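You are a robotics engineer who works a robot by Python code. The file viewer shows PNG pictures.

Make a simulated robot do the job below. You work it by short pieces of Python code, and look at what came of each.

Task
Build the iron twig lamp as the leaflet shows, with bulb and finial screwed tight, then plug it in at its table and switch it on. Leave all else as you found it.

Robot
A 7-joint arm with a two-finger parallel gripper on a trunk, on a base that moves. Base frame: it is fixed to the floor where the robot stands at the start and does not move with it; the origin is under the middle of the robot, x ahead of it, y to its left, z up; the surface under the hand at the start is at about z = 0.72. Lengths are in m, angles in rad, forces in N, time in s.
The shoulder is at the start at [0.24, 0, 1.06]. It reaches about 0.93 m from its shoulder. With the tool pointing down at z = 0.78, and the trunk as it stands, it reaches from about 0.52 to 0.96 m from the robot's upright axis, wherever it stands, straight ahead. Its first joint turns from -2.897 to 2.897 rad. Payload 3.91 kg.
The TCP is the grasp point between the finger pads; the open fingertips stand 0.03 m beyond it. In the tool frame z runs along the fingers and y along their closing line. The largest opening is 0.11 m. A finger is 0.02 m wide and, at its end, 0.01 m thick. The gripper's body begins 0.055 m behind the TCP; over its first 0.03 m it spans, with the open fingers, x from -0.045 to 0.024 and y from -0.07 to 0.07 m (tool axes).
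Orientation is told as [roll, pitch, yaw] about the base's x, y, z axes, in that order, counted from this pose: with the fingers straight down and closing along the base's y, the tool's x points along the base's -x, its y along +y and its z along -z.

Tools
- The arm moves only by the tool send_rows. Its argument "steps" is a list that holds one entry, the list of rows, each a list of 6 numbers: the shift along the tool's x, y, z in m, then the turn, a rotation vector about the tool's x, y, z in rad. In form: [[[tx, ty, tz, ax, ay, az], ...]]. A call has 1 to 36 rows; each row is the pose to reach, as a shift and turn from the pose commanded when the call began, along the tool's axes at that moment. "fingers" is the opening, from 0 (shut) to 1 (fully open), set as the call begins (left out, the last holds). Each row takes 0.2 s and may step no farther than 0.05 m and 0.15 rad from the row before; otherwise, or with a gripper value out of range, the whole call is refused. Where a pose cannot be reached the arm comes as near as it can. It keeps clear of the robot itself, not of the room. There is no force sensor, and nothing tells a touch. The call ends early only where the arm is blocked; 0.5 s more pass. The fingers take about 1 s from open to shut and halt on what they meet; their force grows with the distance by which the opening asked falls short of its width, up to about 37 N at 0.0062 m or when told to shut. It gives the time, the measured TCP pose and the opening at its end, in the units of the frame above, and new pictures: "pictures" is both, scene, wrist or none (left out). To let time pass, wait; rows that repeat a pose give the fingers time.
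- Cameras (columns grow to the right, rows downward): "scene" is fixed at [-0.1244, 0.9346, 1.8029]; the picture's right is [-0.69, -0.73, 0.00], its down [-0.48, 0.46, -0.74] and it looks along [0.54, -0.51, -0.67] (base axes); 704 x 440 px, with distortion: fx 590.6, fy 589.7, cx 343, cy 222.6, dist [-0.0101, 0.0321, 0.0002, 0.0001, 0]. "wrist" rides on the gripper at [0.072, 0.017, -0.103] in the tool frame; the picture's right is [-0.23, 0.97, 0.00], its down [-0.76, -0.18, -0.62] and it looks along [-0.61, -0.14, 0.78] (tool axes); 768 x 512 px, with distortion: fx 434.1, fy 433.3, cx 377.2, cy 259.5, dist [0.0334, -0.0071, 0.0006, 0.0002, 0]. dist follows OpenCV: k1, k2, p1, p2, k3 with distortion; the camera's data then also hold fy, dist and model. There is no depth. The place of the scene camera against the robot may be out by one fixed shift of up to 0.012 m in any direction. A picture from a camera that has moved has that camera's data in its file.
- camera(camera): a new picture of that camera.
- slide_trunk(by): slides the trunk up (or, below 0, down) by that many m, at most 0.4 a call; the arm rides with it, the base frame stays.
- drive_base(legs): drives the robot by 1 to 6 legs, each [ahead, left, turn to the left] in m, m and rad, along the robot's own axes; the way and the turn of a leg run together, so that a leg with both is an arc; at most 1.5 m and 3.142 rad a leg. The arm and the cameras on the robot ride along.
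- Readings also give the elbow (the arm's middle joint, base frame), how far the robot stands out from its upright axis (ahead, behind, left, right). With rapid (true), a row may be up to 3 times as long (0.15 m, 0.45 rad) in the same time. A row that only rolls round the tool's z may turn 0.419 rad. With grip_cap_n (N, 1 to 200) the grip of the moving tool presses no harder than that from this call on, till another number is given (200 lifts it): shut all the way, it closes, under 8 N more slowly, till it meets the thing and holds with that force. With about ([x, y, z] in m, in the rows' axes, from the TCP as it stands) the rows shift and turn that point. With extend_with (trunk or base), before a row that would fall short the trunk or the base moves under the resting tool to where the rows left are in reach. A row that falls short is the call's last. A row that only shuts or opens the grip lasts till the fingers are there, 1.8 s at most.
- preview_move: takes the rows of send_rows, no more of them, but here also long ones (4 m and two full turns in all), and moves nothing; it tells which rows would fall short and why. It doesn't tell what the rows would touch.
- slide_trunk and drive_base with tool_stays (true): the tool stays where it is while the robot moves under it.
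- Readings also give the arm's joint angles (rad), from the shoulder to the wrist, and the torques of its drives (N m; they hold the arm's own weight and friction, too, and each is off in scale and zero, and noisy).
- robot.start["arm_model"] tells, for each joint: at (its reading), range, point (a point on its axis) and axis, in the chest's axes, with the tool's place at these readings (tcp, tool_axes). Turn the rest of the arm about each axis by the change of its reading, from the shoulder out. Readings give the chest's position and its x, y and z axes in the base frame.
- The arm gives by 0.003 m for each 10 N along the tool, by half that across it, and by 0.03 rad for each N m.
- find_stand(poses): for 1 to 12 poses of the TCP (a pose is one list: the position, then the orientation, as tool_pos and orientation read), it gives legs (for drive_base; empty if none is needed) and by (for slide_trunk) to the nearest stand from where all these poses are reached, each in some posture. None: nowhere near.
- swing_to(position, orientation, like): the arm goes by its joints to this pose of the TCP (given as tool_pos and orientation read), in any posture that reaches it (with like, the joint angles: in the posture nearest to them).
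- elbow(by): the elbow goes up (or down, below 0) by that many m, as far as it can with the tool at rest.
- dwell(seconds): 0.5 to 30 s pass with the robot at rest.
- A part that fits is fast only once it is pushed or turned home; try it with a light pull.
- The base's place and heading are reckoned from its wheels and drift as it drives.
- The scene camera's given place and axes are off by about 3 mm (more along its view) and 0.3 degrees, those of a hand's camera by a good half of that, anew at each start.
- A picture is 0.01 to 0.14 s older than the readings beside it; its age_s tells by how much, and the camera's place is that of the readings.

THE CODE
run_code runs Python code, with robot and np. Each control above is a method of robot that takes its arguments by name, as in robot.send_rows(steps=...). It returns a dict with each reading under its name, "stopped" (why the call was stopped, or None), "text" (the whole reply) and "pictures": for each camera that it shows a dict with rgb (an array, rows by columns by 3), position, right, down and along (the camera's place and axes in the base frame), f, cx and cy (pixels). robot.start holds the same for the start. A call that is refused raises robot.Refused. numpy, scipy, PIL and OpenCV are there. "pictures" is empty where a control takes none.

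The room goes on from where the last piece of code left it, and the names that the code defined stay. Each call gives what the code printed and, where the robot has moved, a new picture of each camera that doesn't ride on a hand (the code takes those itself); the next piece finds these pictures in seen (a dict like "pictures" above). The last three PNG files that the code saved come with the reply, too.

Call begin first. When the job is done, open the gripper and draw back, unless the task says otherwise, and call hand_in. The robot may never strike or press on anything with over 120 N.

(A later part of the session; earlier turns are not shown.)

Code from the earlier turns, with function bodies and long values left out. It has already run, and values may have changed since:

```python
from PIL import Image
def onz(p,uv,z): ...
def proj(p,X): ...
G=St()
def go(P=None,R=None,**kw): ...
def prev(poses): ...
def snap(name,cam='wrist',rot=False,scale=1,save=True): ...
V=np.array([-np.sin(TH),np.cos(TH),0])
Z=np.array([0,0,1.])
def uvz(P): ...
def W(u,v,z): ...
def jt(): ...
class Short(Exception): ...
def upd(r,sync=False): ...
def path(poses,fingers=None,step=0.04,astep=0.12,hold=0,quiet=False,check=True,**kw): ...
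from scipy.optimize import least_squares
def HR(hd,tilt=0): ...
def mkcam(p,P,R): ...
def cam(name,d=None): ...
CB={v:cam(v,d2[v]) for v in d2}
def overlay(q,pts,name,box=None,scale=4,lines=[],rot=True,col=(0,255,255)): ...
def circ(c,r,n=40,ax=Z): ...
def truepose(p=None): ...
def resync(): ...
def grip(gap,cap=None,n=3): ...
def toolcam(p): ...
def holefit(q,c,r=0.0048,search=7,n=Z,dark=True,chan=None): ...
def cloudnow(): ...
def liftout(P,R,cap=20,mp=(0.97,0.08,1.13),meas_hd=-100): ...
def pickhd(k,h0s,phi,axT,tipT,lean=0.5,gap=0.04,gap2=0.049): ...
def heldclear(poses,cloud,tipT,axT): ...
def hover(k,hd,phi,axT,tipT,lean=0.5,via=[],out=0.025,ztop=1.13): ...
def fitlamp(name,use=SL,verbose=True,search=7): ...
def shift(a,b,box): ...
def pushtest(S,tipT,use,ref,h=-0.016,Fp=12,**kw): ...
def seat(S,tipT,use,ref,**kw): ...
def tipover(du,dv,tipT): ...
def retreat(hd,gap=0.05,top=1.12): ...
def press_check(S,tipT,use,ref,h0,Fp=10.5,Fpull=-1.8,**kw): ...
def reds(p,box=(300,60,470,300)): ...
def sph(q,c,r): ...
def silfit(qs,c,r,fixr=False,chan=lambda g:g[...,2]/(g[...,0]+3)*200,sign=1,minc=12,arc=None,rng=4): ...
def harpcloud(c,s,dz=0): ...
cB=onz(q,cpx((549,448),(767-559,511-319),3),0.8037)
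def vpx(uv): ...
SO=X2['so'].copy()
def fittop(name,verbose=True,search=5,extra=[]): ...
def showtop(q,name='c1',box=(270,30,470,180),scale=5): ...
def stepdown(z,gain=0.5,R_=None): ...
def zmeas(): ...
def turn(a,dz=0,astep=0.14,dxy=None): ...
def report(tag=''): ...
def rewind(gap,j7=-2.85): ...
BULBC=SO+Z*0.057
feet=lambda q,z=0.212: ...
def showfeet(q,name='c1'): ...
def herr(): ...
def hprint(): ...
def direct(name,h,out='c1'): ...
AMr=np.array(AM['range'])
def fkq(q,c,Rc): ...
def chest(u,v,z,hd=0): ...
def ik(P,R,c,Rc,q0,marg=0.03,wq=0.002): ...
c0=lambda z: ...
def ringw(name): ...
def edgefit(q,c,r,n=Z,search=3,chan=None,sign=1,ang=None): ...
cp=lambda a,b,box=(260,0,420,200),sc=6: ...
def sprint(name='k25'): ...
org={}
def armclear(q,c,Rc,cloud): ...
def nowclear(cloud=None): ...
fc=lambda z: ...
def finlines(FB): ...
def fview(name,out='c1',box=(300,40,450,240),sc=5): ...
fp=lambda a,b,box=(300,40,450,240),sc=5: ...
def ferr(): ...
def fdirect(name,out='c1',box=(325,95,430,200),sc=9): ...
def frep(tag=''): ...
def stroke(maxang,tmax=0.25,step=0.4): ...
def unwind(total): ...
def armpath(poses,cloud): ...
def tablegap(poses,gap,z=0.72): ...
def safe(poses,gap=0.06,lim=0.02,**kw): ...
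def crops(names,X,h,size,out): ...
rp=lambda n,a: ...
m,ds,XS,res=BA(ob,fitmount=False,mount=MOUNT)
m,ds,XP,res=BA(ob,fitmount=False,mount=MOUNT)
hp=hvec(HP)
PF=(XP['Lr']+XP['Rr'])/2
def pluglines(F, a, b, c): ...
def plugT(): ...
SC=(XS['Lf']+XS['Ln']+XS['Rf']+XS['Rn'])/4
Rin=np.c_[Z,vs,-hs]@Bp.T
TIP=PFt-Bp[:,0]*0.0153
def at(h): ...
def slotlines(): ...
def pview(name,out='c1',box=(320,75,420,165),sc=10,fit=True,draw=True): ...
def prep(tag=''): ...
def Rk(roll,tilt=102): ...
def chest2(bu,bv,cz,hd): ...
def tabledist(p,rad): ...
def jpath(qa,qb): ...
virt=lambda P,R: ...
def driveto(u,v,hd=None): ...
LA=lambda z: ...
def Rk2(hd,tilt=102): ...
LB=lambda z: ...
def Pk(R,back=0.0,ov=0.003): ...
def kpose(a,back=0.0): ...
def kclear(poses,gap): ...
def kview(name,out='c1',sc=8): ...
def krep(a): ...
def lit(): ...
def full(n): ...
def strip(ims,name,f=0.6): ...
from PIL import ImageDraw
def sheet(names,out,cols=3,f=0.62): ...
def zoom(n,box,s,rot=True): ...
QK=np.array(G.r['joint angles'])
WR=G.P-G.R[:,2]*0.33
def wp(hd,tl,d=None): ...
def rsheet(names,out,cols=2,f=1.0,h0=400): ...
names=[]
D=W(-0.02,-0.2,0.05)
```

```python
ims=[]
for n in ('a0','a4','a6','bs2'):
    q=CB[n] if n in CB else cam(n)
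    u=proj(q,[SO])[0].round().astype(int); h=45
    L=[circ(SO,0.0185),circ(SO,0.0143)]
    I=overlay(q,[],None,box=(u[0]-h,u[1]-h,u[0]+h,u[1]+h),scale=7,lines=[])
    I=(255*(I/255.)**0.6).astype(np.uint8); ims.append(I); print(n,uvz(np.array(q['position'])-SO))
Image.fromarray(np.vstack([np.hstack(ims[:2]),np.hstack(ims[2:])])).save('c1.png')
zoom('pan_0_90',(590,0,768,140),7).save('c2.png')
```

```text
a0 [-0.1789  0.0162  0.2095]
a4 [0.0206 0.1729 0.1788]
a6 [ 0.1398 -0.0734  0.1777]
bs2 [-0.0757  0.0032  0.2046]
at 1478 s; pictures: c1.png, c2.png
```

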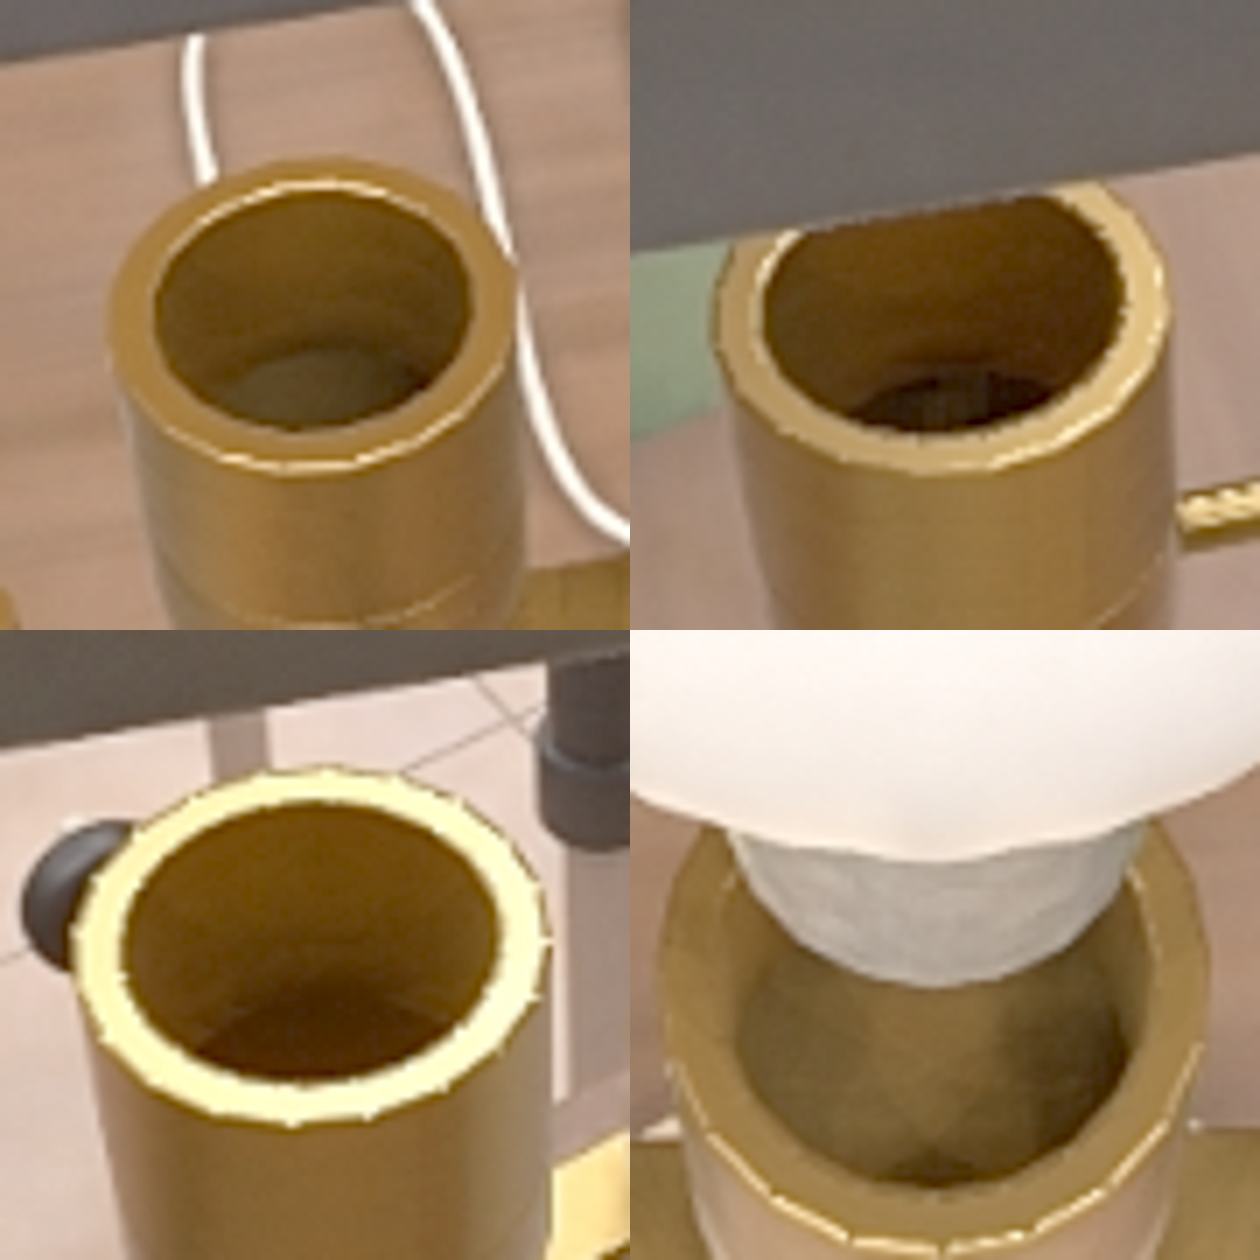

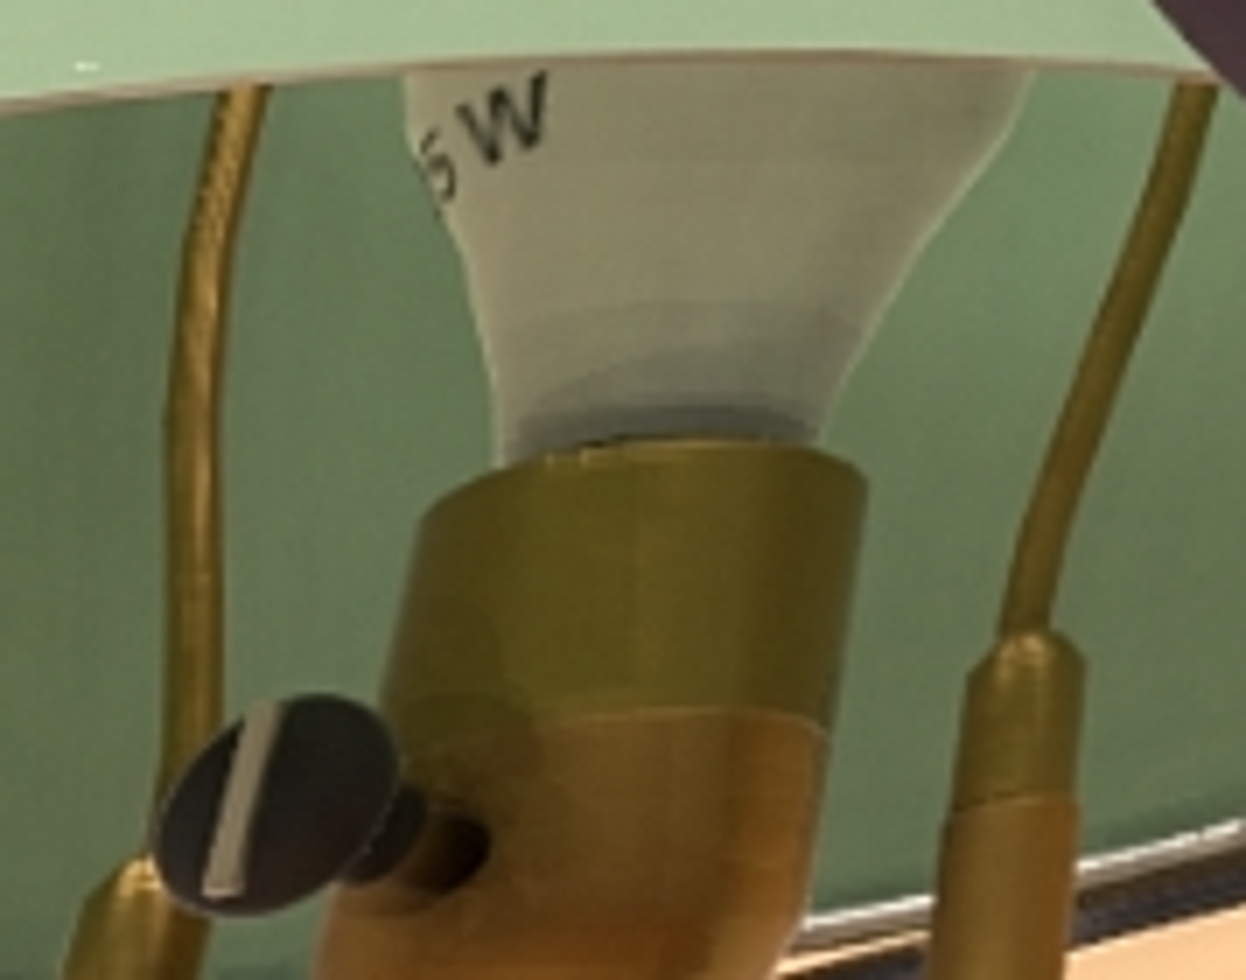

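```python
HB=np.r_[cB[:2],0.744]
c=[]
for n,p in G.pics.items():
    if p['rgb'].shape[1]!=768: continue
    try: q=cam(n)
    except Exception as e: continue
    d=HB-np.array(q['position'])
    if d@np.array(q['along'])<0.05: continue
    u=proj(q,[HB])[0]
    if 20<u[0]<748 and 20<u[1]<270: c.append((round(np.degrees(np.arccos(-d[2]/np.linalg.norm(d))),1),round(np.linalg.norm(d),3),n,u.round()))
c.sort(key=lambda x:x[0]); 
for x in c[:24]: print(x)
```

```text
(np.float64(18.2), np.float64(0.488), 'bl4', array([326.,  91.]))
(np.float64(20.0), np.float64(0.219), 'bl0', array([376., 111.]))
(np.float64(20.6), np.float64(0.213), 'bl3', array([374., 118.]))
(np.float64(22.5), np.float64(0.411), 'hp0', array([246.,  79.]))
(np.float64(23.2), np.float64(0.388), 'hg4', array([231.,  76.]))
(np.float64(23.2), np.float64(0.388), 'h20', array([231.,  76.]))
(np.float64(24.5), np.float64(0.18), 'bl2', array([373., 148.]))
(np.float64(24.7), np.float64(0.362), 'hg3', array([221.,  86.]))
(np.float64(24.7), np.float64(0.679), 'g11', array([181.,  38.]))
(np.float64(24.9), np.float64(0.181), 'bl1', array([372., 152.]))
(np.float64(25.5), np.float64(0.354), 'hg0', array([217.,  91.]))
(np.float64(25.6), np.float64(0.351), 'hg1', array([218.,  94.]))
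(np.float64(25.6), np.float64(0.351), 'hg2', array([219.,  94.]))
(np.float64(26.4), np.float64(0.667), 'g15', array([548.,  90.]))
(np.float64(26.5), np.float64(0.667), 'g16', array([548.,  91.]))
(np.float64(26.5), np.float64(0.666), 'g18', array([547.,  91.]))
(np.float64(26.5), np.float64(0.668), 'g19', array([547.,  89.]))
(np.float64(26.5), np.float64(0.666), 'g20', array([549.,  89.]))
(np.float64(26.9), np.float64(0.658), 'g34', array([544., 100.]))
(np.float64(27.1), np.float64(0.665), 'g24', array([537., 106.]))
(np.float64(27.2), np.float64(0.671), 'g22', array([521., 120.]))
(np.float64(27.2), np.float64(0.665), 'g26', array([538., 109.]))
(np.float64(27.3), np.float64(0.429), 'hp1', array([402., 170.]))
(np.float64(27.5), np.float64(0.684), 'f4', array([272., 149.]))
at 1478 s; pictures: none, as the robot has not moved
```

```python
ims=[]
for n in ('bl4','hp0','h20','hp1'):
    q=cam(n); u=proj(q,[HB])[0].round().astype(int); h=25
    I=overlay(q,[],None,box=(u[0]-h,u[1]-h,u[0]+h,u[1]+h),scale=12,lines=[])
    I=(255*np.clip(I/140.,0,1)**0.7).astype(np.uint8); ims.append(I); org[n]=(u[0]-h,u[1]-h,u[0]+h,u[1]+h); org[n+'_s']=12
Image.fromarray(np.vstack([np.hstack(ims[:2]),np.hstack(ims[2:])])).save('c1.png')
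```

```text
at 1478 s; pictures: c1.png
```

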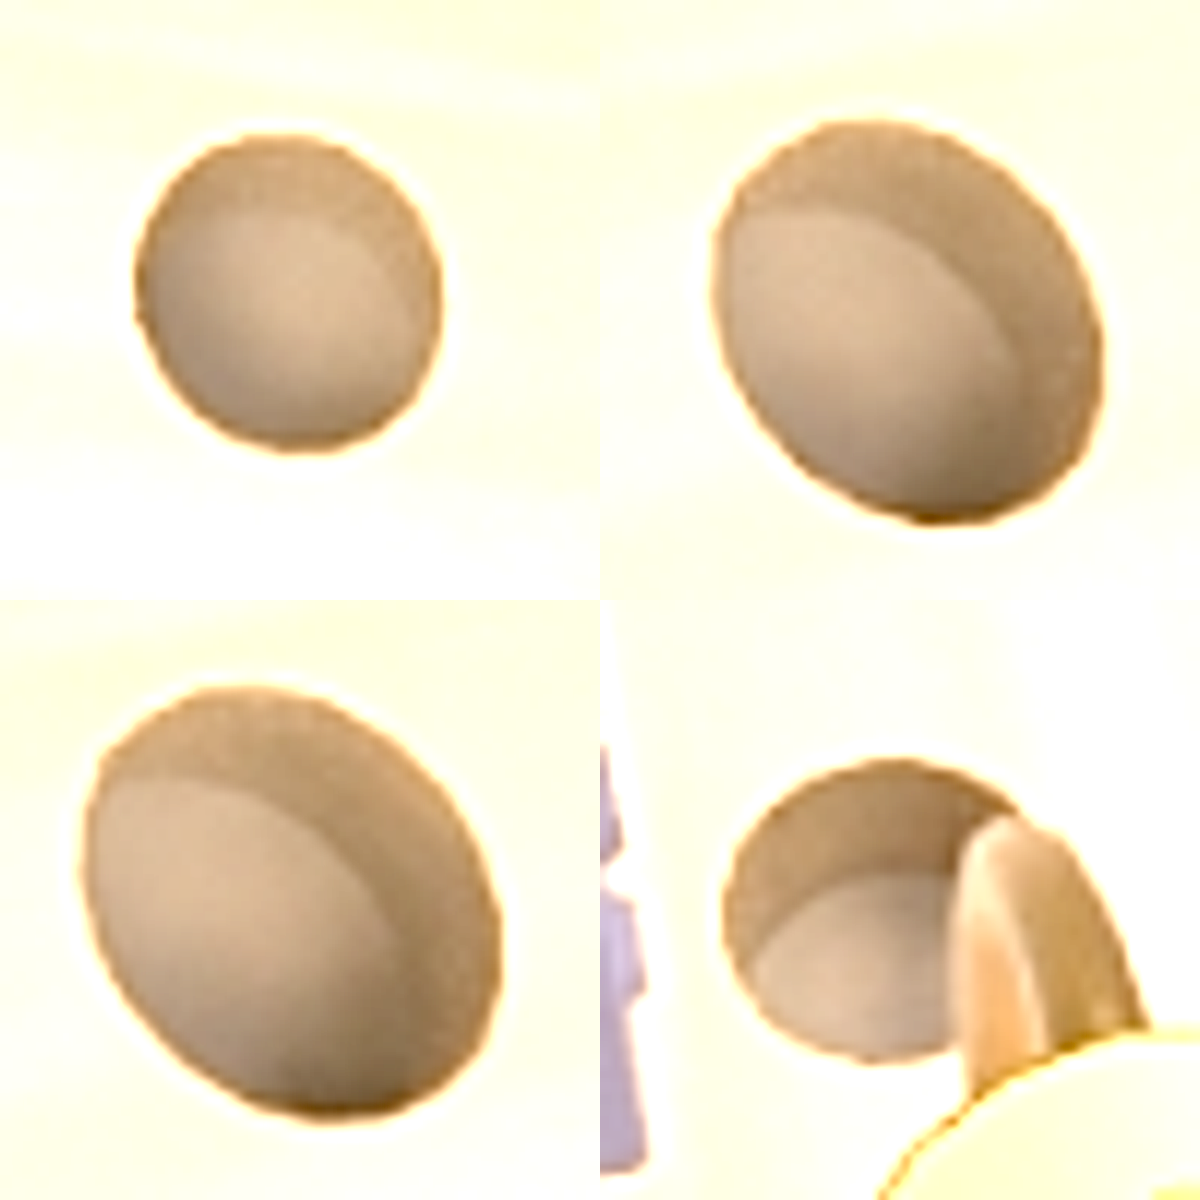

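```python
def depthfit(q,rim,floor,z0,c0,r0):
    A=np.array([onz(q,u,z0) for u in rim])
    s=least_squares(lambda x:np.linalg.norm(A[:,:2]-x[:2],axis=1)-x[2],np.r_[c0[:2],r0],x_scale=1e-3)
    d=least_squares(lambda d:np.array([np.linalg.norm(onz(q,u,z0-d[0])[:2]-s.x[:2])-s.x[2] for u in floor]),[0.02],x_scale=1e-3)
    return 'r %.2f depth %.2f'%(s.x[2]*1000,d.x[0]*1000),np.abs(s.fun).max().round(5),(d.fun*1000).round(2)
pk={'bl4':([(285,134),(175,178),(137,280),(175,395),(300,453),(405,410),(443,305),(400,185)],[(270,208),(340,225),(390,268)]),
'hp0':([(275,120),(160,172),(113,280),(180,440),(345,526),(465,470),(503,365),(440,215)],[(200,208),(300,225),(380,285),(415,350)]),
'h20':([(250,86),(130,137),(83,260),(150,425),(330,523),(460,465),(501,350),(430,180)],[(160,177),(260,190),(340,240),(392,320)]),
'hp1':([(295,158),(185,195),(123,305),(170,418),(285,462),(400,195)],[(190,325),(250,285),(320,273)])}
for n,(a,b) in pk.items():
    q=cam(n); print(n,depthfit(q,[rp(n,u) for u in a],[rp(n,u) for u in b],0.744,HB,0.014))
pk={'a0':([(315,190),(200,228),(155,315),(200,400),(310,433),(425,390),(472,300),(430,222)],[(250,366),(320,342),(390,352)]),
'a4':([(135,305),(190,400),(315,436),(440,395),(490,305),(465,235),(160,240)],[(245,393),(320,370),(400,380)]),
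'a6':([(315,170),(185,215),(126,315),(185,412),(315,452),(440,408),(498,305),(445,208)],[(235,400),(320,365),(400,378)])}
for n,(a,b) in pk.items():
    q=CB[n] if n in CB else cam(n); u=proj(q,[SO])[0].round().astype(int); h=45; org[n]=(u[0]-h,u[1]-h,u[0]+h,u[1]+h); org[n+'_s']=7
    print(n,depthfit(q,[rp(n,u) for u in a],[rp(n,u) for u in b],SO[2],SO,0.0143))
ims=[]
for n in ('w13','pan_0_90','w12'):
    q=cam(n); ims.append(q)
q=cam('w13'); overlay(q,[],'c1',box=(315,10,445,230),scale=5,lines=[circ(SO,0.0185),circ(SO-Z*0.022,0.0185),sph(q,BULBC,0.03)]);
```

```text
bl4 ('r 13.38 depth 18.73', np.float64(0.00024), array([-0.28,  0.11,  0.2 ]))
hp0 ('r 13.14 depth 17.78', np.float64(0.00037), array([-0.19,  0.06,  0.22, -0.16]))
h20 ('r 13.25 depth 18.12', np.float64(0.00024), array([-0.07,  0.1 ,  0.22, -0.29]))
hp1 ('r 13.32 depth 20.49', np.float64(0.0001), array([-0.33, -0.02,  0.28]))
a0 ('r 14.42 depth 22.56', np.float64(0.00019), array([-0.06,  0.25, -0.22]))
a4 ('r 14.59 depth 23.93', np.float64(0.00042), array([ 0.1 ,  0.17, -0.3 ]))
a6 ('r 14.53 depth 24.70', np.float64(0.00028), array([-0.47,  0.47, -0.08]))
at 1478 s; pictures: c1.png
```

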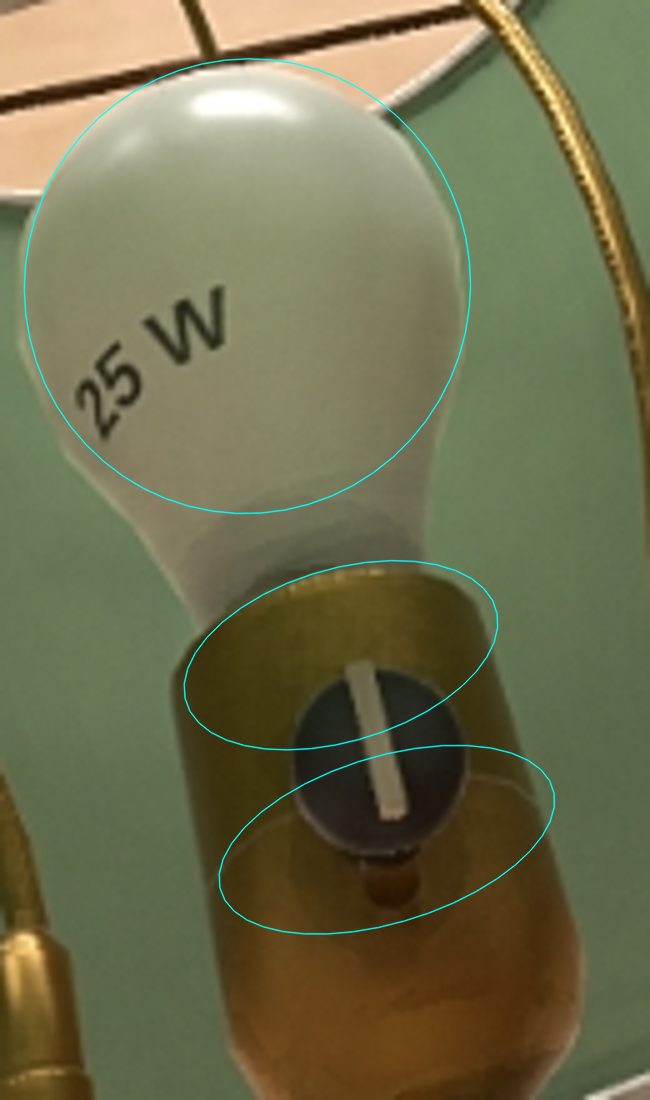

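```python
o=Image.new('RGB',(1500,1100))
o.paste(zoom('bs3',(570,20,720,240),5),(0,0)); o.paste(zoom('bs4',(600,0,750,220),5),(750,0)); o.save('c1.png')
zoom('a3',(560,0,768,180),6).save('c2.png')
```

```text
at 1478 s; pictures: c1.png, c2.png
```

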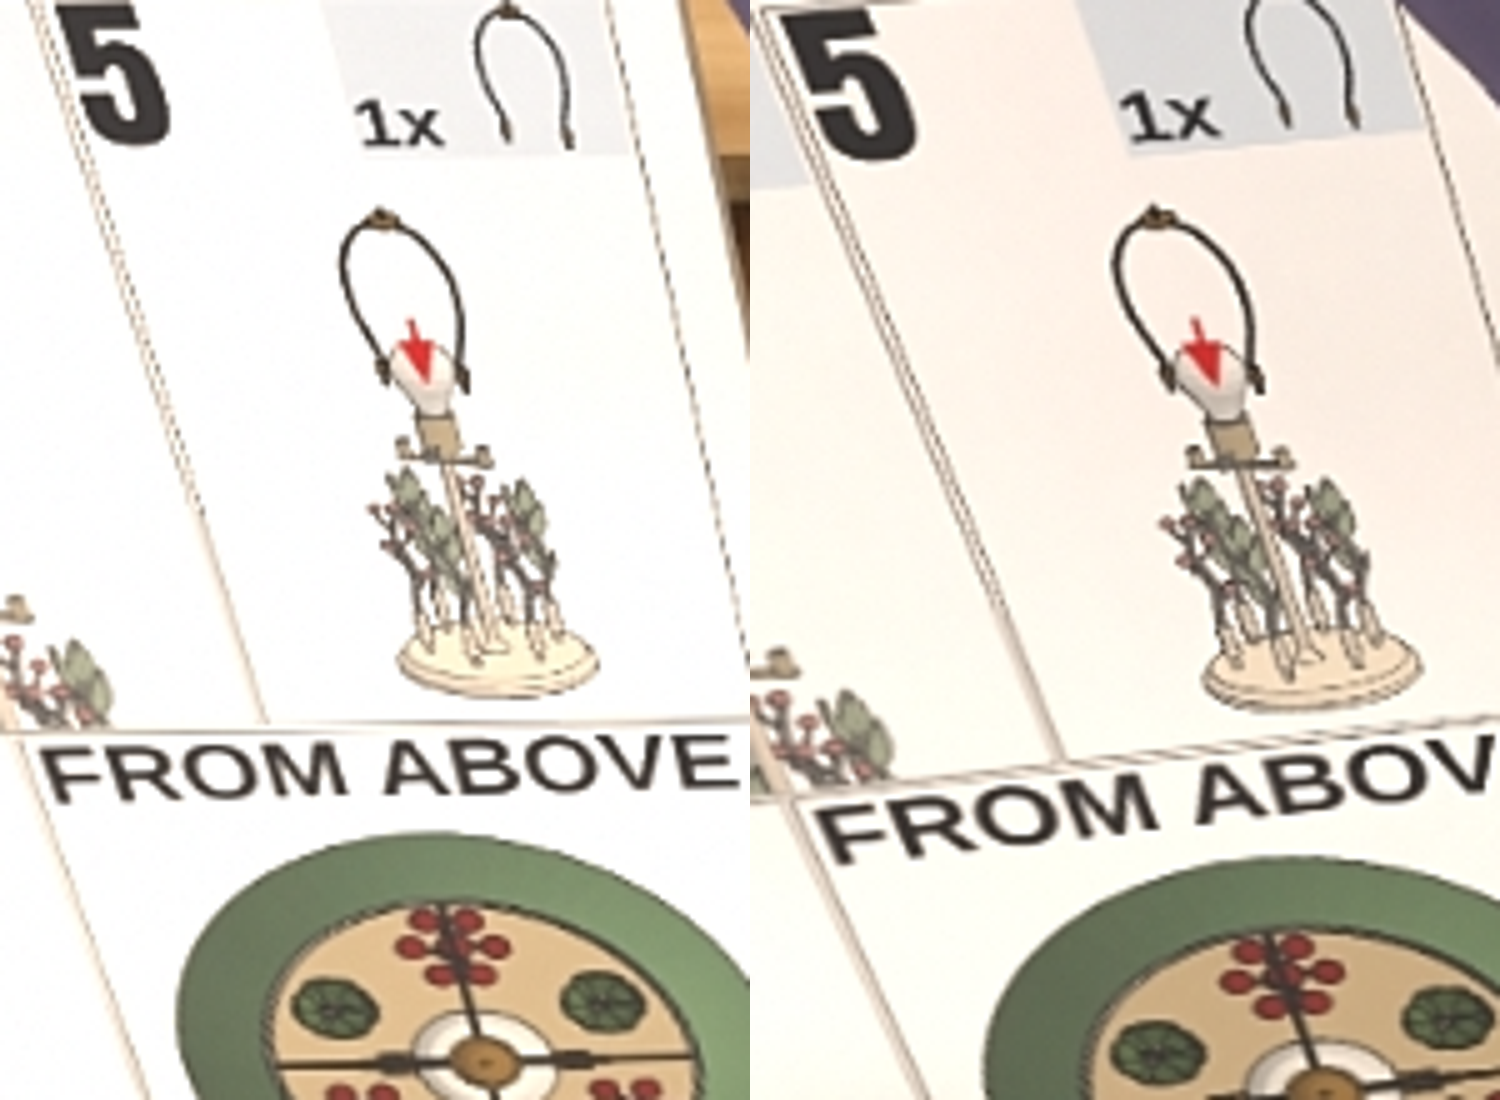

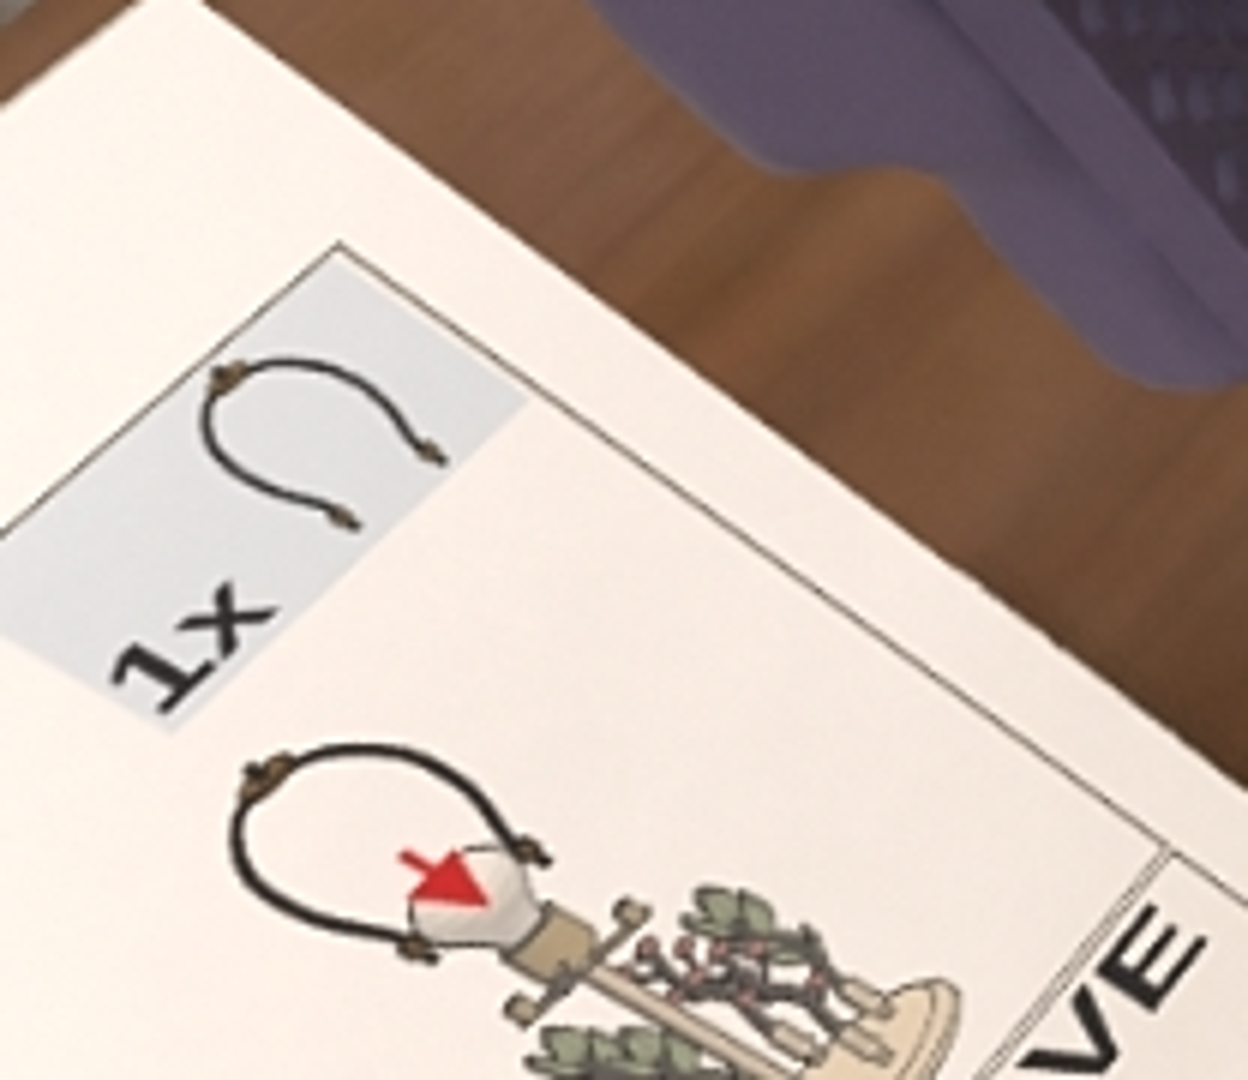

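```python
cl=cloudnow(); q0=np.array(G.r['joint angles']); print(AMr.round(2).tolist())
PC=SC+Z*0.0145   # middle of the ribs on the seated plug
def plugpose(tilt,back=0.0,up=0.0,hd=-1.2): R=HR(hd,tilt); return (PC-R[:,2]*(0.021+back)+Z*up,R)
print(uvz(at(-0.015)),uvz(plugpose(45)[0]))
res=[]
for bu,bv in ((0.1,0.0),(0.15,0.0),(0.1,-0.1),(0.15,-0.1),(0.1,-0.2),(0.15,-0.2),(0.15,-0.3)):
  for cz in (0.96,1.1):
    c,Rc=chest2(bu,bv,cz,-42); qq=q0.copy()
    for s in np.linspace(0,1,6):
        Pg,Rg=plugpose(50); P_=(1-s)*(G.P+W(bu-0.022,bv-0.356,cz-0.96))+s*Pg; R_=HR(-35*(1-s),90-40*s)
        qq,e,pts=ik(P_,R_,c,Rc,qq)
    print(bu,bv,cz,qq.round(2),round(e,4),'elbow',uvz(pts[3]).round(2),armclear(qq,c,Rc,cl))
```

```text
[[-2.86, 2.86], [-1.15, 2.16], [-2.57, 2.57], [0.03, 2.57], [-2.86, 2.86], [-2.01, 2.01], [-3.0, 3.0]]
[ 0.9855 -0.3149  0.7981] [ 0.9933 -0.3148  0.7954]
0.1 0.0 0.96 [-0.03  2.13 -2.47  1.5   1.07 -0.16  1.47] 0.0002 elbow [ 0.54 -0.35  1.13] [0.163 0.091 0.153 0.122]
0.1 0.0 1.1 [-0.08  1.85 -2.54  1.38  0.27 -0.24  2.15] 0.0 elbow [ 0.57 -0.36  1.17] [0.163 0.093 0.154 0.122]
0.15 0.0 0.96 [ 0.16  2.13 -2.29  1.7   0.84 -0.28  1.58] 0.0001 elbow [ 0.55 -0.39  1.13] [0.164 0.105 0.184 0.122]
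0.15 0.0 1.1 [ 0.04  1.89 -2.48  1.59  0.18 -0.35  2.18] 0.0 elbow [ 0.6  -0.39  1.19] [0.162 0.103 0.175 0.122]
0.1 -0.1 0.96 [-0.06  2.06 -2.25  1.58  1.   -0.44  1.5 ] 0.0001 elbow [ 0.55 -0.45  1.11] [0.225 0.12  0.225 0.122]
0.1 -0.1 1.1 [-0.17  1.83 -2.44  1.46  0.5  -0.43  1.95] 0.0 elbow [ 0.59 -0.43  1.17] [0.216 0.115 0.209 0.122]
0.15 -0.1 0.96 [ 0.07  2.09 -2.17  1.78  0.84 -0.52  1.63] 0.0 elbow [ 0.58 -0.47  1.12] [0.217 0.125 0.244 0.122]
0.15 -0.1 1.1 [-0.05  1.84 -2.36  1.67  0.4  -0.55  1.98] 0.0 elbow [ 0.62 -0.47  1.17] [0.216 0.122 0.236 0.122]
0.1 -0.2 0.96 [-0.15  1.95 -2.08  1.58  0.96 -0.69  1.49] 0.0 elbow [ 0.58 -0.52  1.08] [0.284 0.131 0.281 0.122]
0.1 -0.2 1.1 [-0.25  1.73 -2.26  1.46  0.63 -0.64  1.76] 0.0 elbow [ 0.61 -0.51  1.14] [0.274 0.129 0.267 0.122]
0.15 -0.2 0.96 [-0.06  1.99 -2.05  1.78  0.86 -0.76  1.62] 0.0 elbow [ 0.61 -0.55  1.09] [0.275 0.132 0.297 0.122]
0.15 -0.2 1.1 [-0.16  1.75 -2.22  1.67  0.52 -0.75  1.85] 0.0 elbow [ 0.65 -0.53  1.14] [0.273 0.131 0.289 0.122]
0.15 -0.3 0.96 [-0.25  1.89 -1.96  1.71  0.87 -0.95  1.61] 0.0 elbow [ 0.65 -0.6   1.06] [0.33  0.132 0.335 0.122]
0.15 -0.3 1.1 [-0.31  1.64 -2.1   1.59  0.58 -0.92  1.77] 0.0 elbow [ 0.67 -0.58  1.11] [0.324 0.132 0.325 0.122]
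at 1478 s; pictures: none, as the robot has not moved
```

```python
print('L',np.linalg.norm(XP['Lt']-XP['Lb']),'R',np.linalg.norm(XP['Rt']-XP['Rb']),'slots',np.linalg.norm(XS['Lf']-XS['Ln']),np.linalg.norm(XS['Rf']-XS['Rn']))
c=[]
for n,p in G.pics.items():
    if p['rgb'].shape[1]!=768 or n.startswith(('w','pan','now','kv')) or n in ['p%d'%i for i in range(9,20)]: continue
    q=cam(n); X=PF-hp*0.008; d=X-np.array(q['position'])
    if d@np.array(q['along'])<0.05: continue
    u=proj(q,[X])[0]; L=np.linalg.norm(d)
    if 20<u[0]<748 and 10<u[1]<290: c.append((round(abs(d@V)/L/L,2),n))
c.sort(reverse=True); print(c[:8])
crops([n for _,n in c[:4]],PF-hp*0.008,28,620,'c1')
```

```text
L 0.005500367122267395 R 0.005546448375149569 slots 0.008979888263994248 0.007306052391295716
[(np.float64(3.01), 'p2'), (np.float64(1.66), 'r1'), (np.float64(1.65), 'i2'), (np.float64(1.61), 'bl2'), (np.float64(1.6), 'bl1'), (np.float64(1.57), 'i1'), (np.float64(0.93), 'a4'), (np.float64(0.88), 'ring')]
at 1478 s; pictures: c1.png
```

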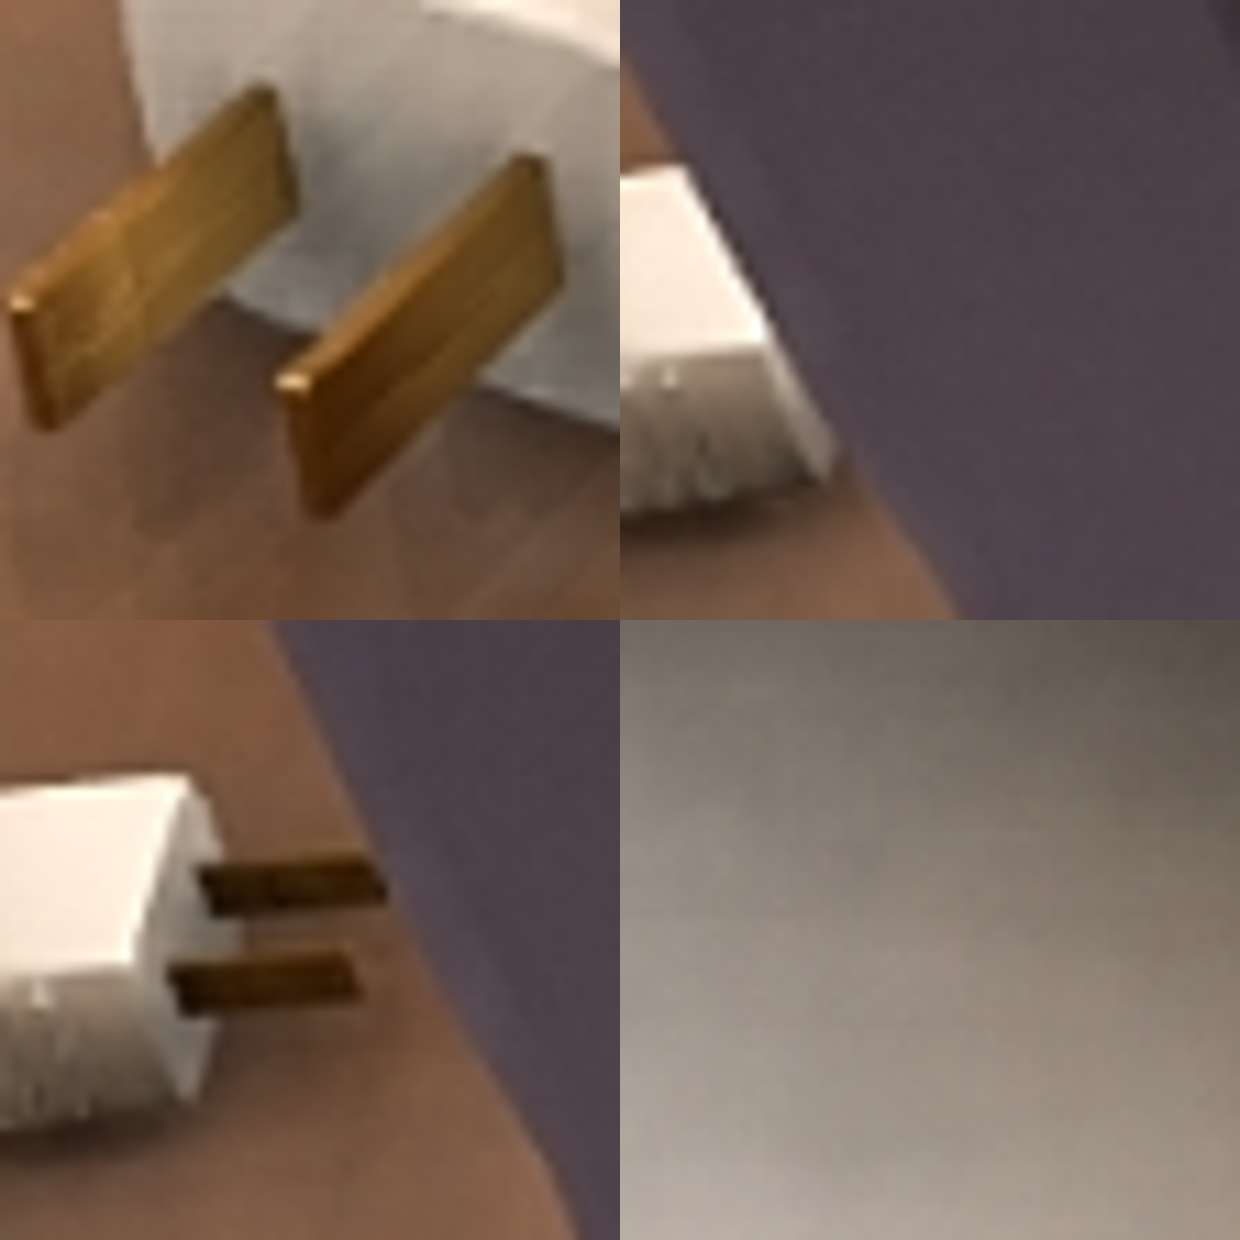

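```python
safe([wp(0,90,D)],gap=0.11,hold=1,quiet=True); jt()
grip(0.045)
upd(robot.slide_trunk(by=0.13)); resync(); print(G.r['chest position'],uvz(G.P))
driveto(0.04,0.1); driveto(0.11,-0.10); jt()
```

```text
hand 0.107->0.107 arm 0.277->0.277 table [0.2415 0.2895 0.2555 0.2555 0.1605 0.1955]
q [ 1.55   1.325 -1.316  1.946 -0.798  0.508  2.288] elbow uvz [-0.0026 -0.0931  0.8747] roll room [2.094, -5.585]
gap asked 0.045 got 0.0451 None
[0.0327, 0.2874, 1.0857] [ 0.5035 -0.2593  1.1148]
base [0.046 0.098 0.   ] -42.0 None TCP [ 0.528 -0.516  1.116] elbow [ 0.02 -0.35  1.  ]
base [ 0.111 -0.103  0.   ] -42.2 None TCP [ 0.589 -0.716  1.116] elbow [ 0.08 -0.55  1.  ]
q [ 1.546  1.316 -1.306  1.943 -0.813  0.518  2.302] elbow uvz [ 0.0794 -0.5487  1.003 ] roll room None
at 1489 s; pictures: scene
```

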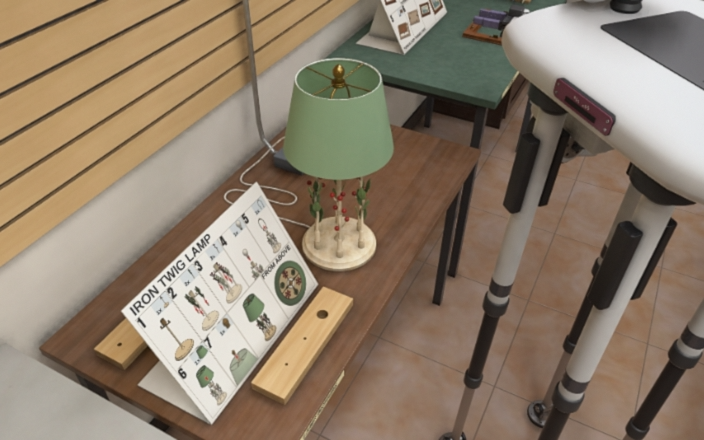

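```python
sc=seen['scene']
for z_ in (0.8,0.86,0.9): print(z_,[uvz(onz(sc,np.array(u,float),z_)).round(2) for u in ((325,62),(495,104),(357,42),(403,53))])
for P_,R_ in [(W(0.72,-0.62,1.10),HR(0,80)),(W(0.85,-0.52,1.02),HR(0,65)),(W(0.90,-0.42,0.93),HR(-1.2,52))]:
    safe([(P_,R_)],gap=0.045,step=0.025,astep=0.08,quiet=True); jt(); print(nowclear(cloudnow()))
snap('q0',rot=True,scale=1.5);
```

```text
0.8 [array([ 1.17, -0.82,  0.8 ]), array([ 0.53, -0.81,  0.8 ]), array([ 1.14, -1.02,  0.8 ]), array([ 0.95, -1.01,  0.8 ])]
0.86 [array([ 1.11, -0.71,  0.86]), array([ 0.51, -0.71,  0.86]), array([ 1.09, -0.9 ,  0.86]), array([ 0.9 , -0.9 ,  0.86])]
0.9 [array([ 1.07, -0.64,  0.9 ]), array([ 0.5 , -0.64,  0.9 ]), array([ 1.05, -0.82,  0.9 ]), array([ 0.87, -0.82,  0.9 ])]
hand 0.383->0.383 arm 0.293->0.293 table [0.3659 0.4135 0.3649 0.3649 0.2912 0.3266]
q [ 1.302  1.868 -1.613  2.072 -0.794 -0.007  2.606] elbow uvz [ 0.1619 -0.5862  1.1903] roll room [2.793, -1.92]
[0.293 0.424 0.58  0.414]
hand 0.277->0.277 arm 0.281->0.281 table [0.3015 0.3458 0.2783 0.2783 0.242  0.283 ]
q [ 0.738  2.161 -1.96   1.967  0.093 -0.232  2.061] elbow uvz [ 0.3475 -0.5635  1.2764] roll room [3.142, -5.061]
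[0.293 0.29  0.46  0.28 ]
hand 0.177->0.177 arm 0.167->0.167 table [0.2249 0.264  0.1837 0.1837 0.1814 0.2226]
q [ 0.363  2.093 -2.105  1.887  0.707 -0.422  1.607] elbow uvz [ 0.4571 -0.5321  1.2499] roll room [3.142, -4.712]
[0.294 0.178 0.373 0.168]
at 1495 s; pictures: scene, q0.png
```

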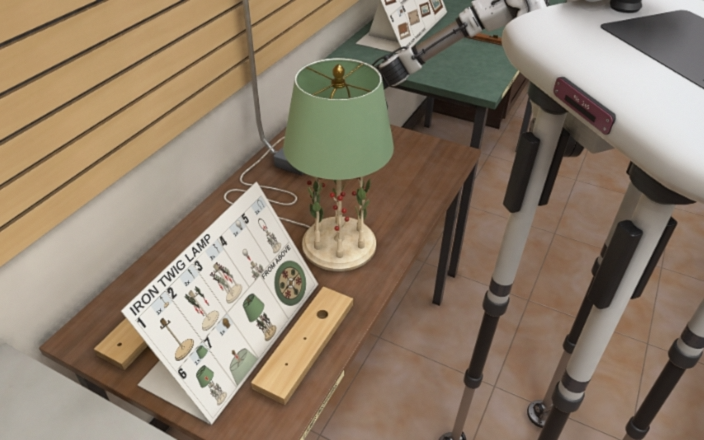

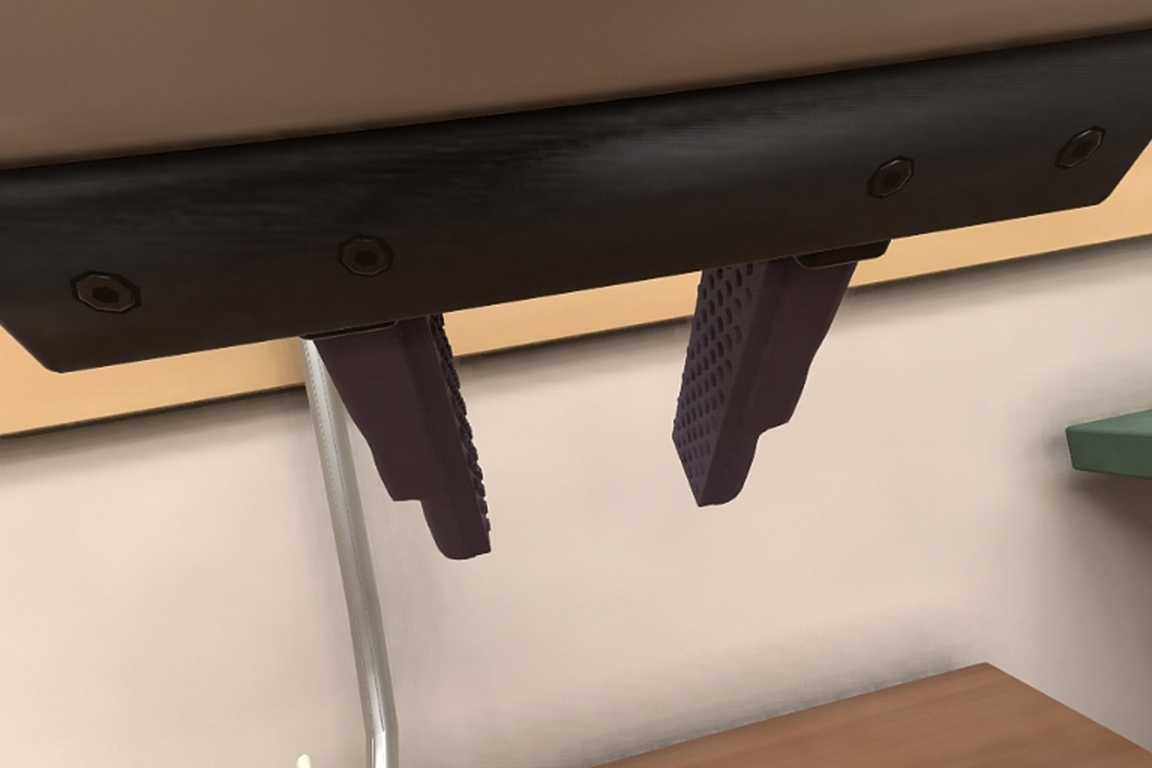

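```python
safe([(at(-0.015)-Rin[:,2]*0.06+Z*0.01,Rin),(at(-0.015)-Rin[:,2]*0.04,Rin)],gap=0.045,step=0.015,astep=0.08,hold=2); jt(); print(nowclear(cloudnow()))
e,I=pview('q1',box=(280,20,460,200),sc=5,fit=False)
```

```text
hand 0.073->0.080 arm 0.077->0.089 table [0.1279 0.1634 0.078  0.078  0.0937 0.134 ]
t=1497.8 pos [1.0053 0.0112 0.824 ] ori [ 0.004 -0.786  0.305] gap 0.0451 err mm [-2.  -0.6 -2.2] aerr [ 0.002  0.004 -0.   ] stop None
q [ 0.089  1.731 -2.037  1.646  0.826 -0.682  1.36 ] elbow uvz [ 0.5509 -0.5068  1.1299] roll room [2.793, -5.061]
[0.262 0.1   0.284 0.09 ]
by pose [-28.97   0.82  11.49] fitted [-28.97   0.82  11.49] lean [ 3.7 -3.2] yaw -1.0
at 1498 s; pictures: scene, c1.png
```

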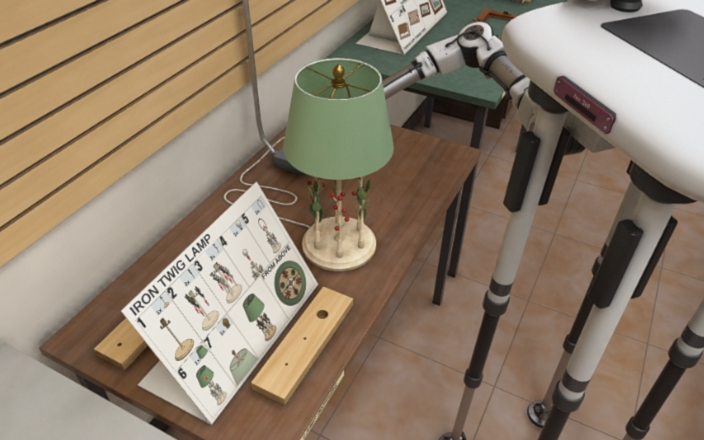

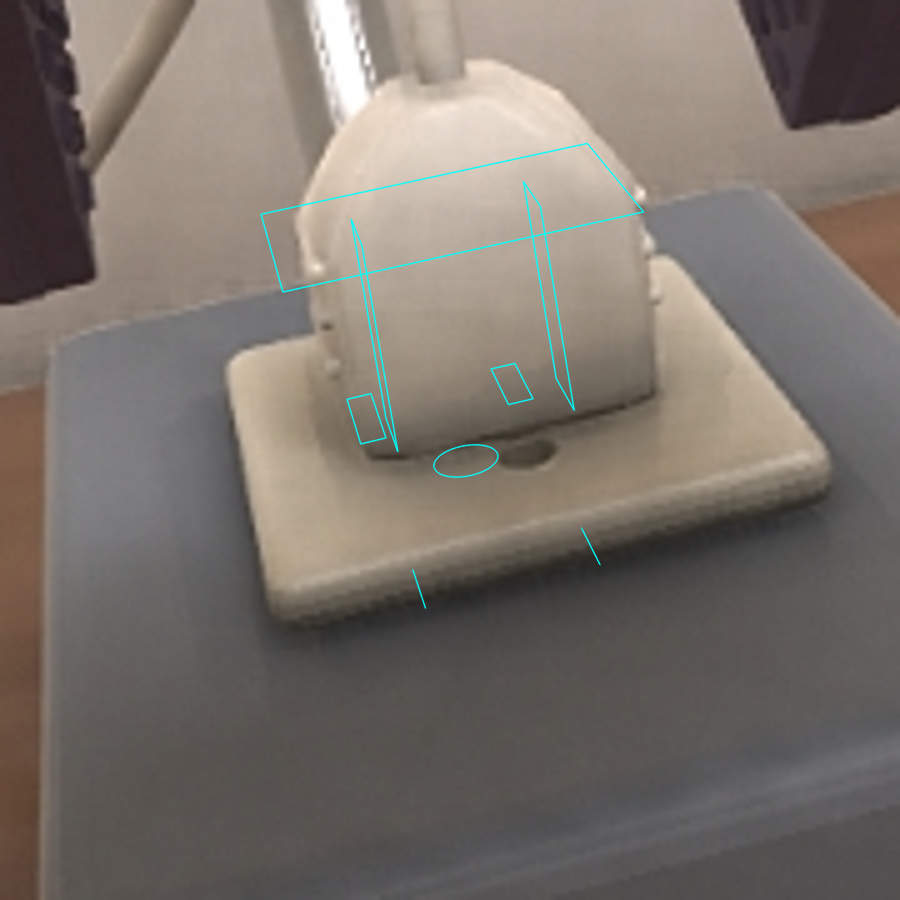

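```python
def ghshift(name,d0=np.zeros(3),search=5):
    p=snap(name,save=False); Pt,Rt=truepose(p); q=mkcam(p,Pt+d0,Rt)
    uv,s_,rms,lo=holefit(q,XS['gh'],r=0.0026,search=search); d=d0+XS['gh']-onz(q,uv,XS['gh'][2])
    print('gh score',round(s_,1),round(rms,2),'shift',(uvz(d)*1000).round(2)); return d,mkcam(p,Pt+d,Rt)
p=G.pics['q1']; Pt,Rt=truepose(p); q=mkcam(p,Pt,Rt); org['q1']=(280,20,460,200); org['q1_s']=5
d=XS['gh']-onz(q,rp('q1',(526,453)),XS['gh'][2]); print(uvz(d)*1000)
G.poff=d
# command so that the true pose lands on the goal
def goal(P,R,**kw):
    Pt,Rt=truepose(); return go(G.P+(P-(Pt+G.poff)),R,**kw)
goal(at(-0.015)-Rin[:,2]*0.018,Rin,step=0.008,hold=2)
d,q=ghshift('q2',G.poff)
a=overlay(q,[],None,box=(290,50,450,200),scale=5,lines=slotlines()); b=overlay(toolcam(G.pics['p17']),[],None,box=(290,50,450,200),scale=5)
Image.fromarray(np.hstack([a,b])).save('c1.png')
```

```text
[1.3105 4.7375 0.    ]
t=1498.9 pos [1.0208 0.0129 0.8118] ori [ 0.004 -0.786  0.305] gap 0.0451 err mm [-2.1  1.2 -0.5] aerr [ 0.002  0.004 -0.   ] stop None
gh score 6.5 0.16 shift [-0.76  4.87  0.  ]
at 1499 s; pictures: scene, c1.png
```

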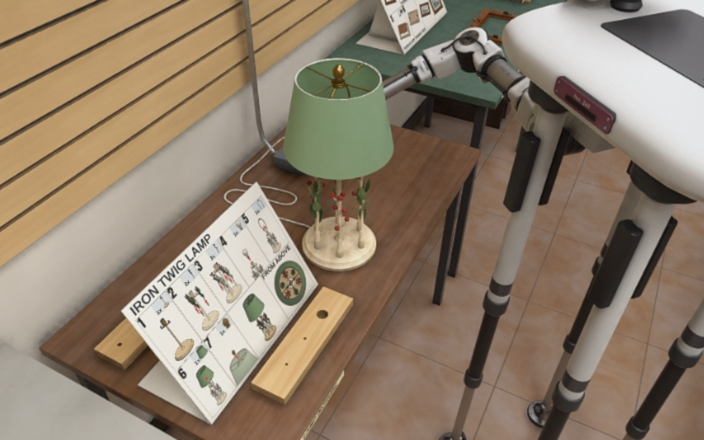

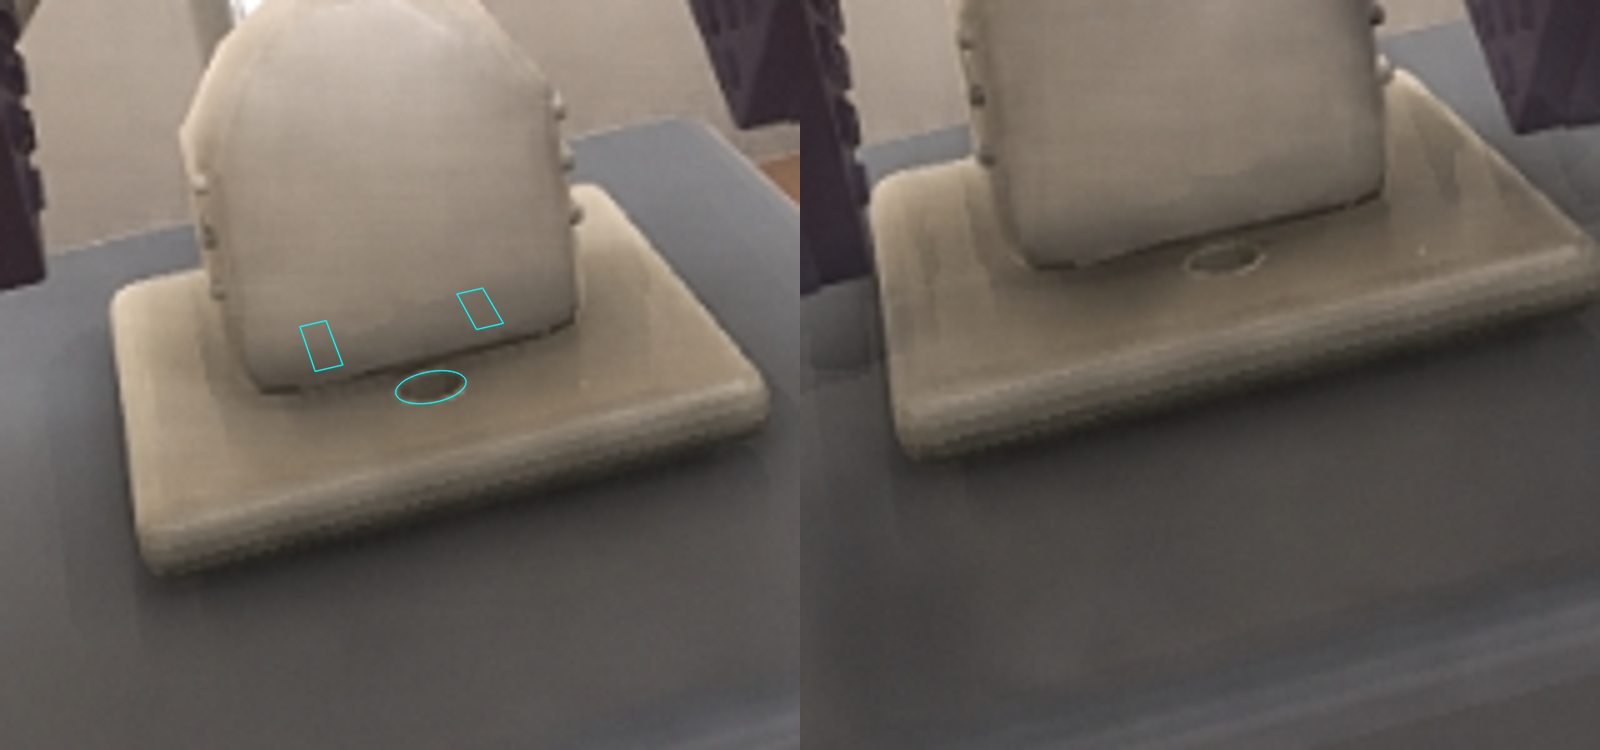

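```python
G.poff=W(0.0003,0.0049,0)
goal(at(-0.015),Rin,step=0.005,hold=2)
p=snap('q3',save=False); Pt,Rt=truepose(p); print((uvz(Pt+G.poff+Rt@TIP-SC)*1000).round(1))
a=overlay(toolcam(p),[],None,box=(280,70,460,240),scale=4,lines=plugT()); b=overlay(toolcam(G.pics['p17']),[],None,box=(280,70,460,240),scale=4,lines=plugT())
Image.fromarray(np.hstack([a,b])).save('c1.png')
```

```text
t=1500.2 pos [1.035  0.0162 0.7975] ori [ 0.004 -0.786  0.305] gap 0.0451 err mm [-0.8  1.  -0.6] aerr [ 0.002  0.004 -0.   ] stop None
[  0.2  -0.6 -15.6]
at 1500 s; pictures: scene, c1.png
```

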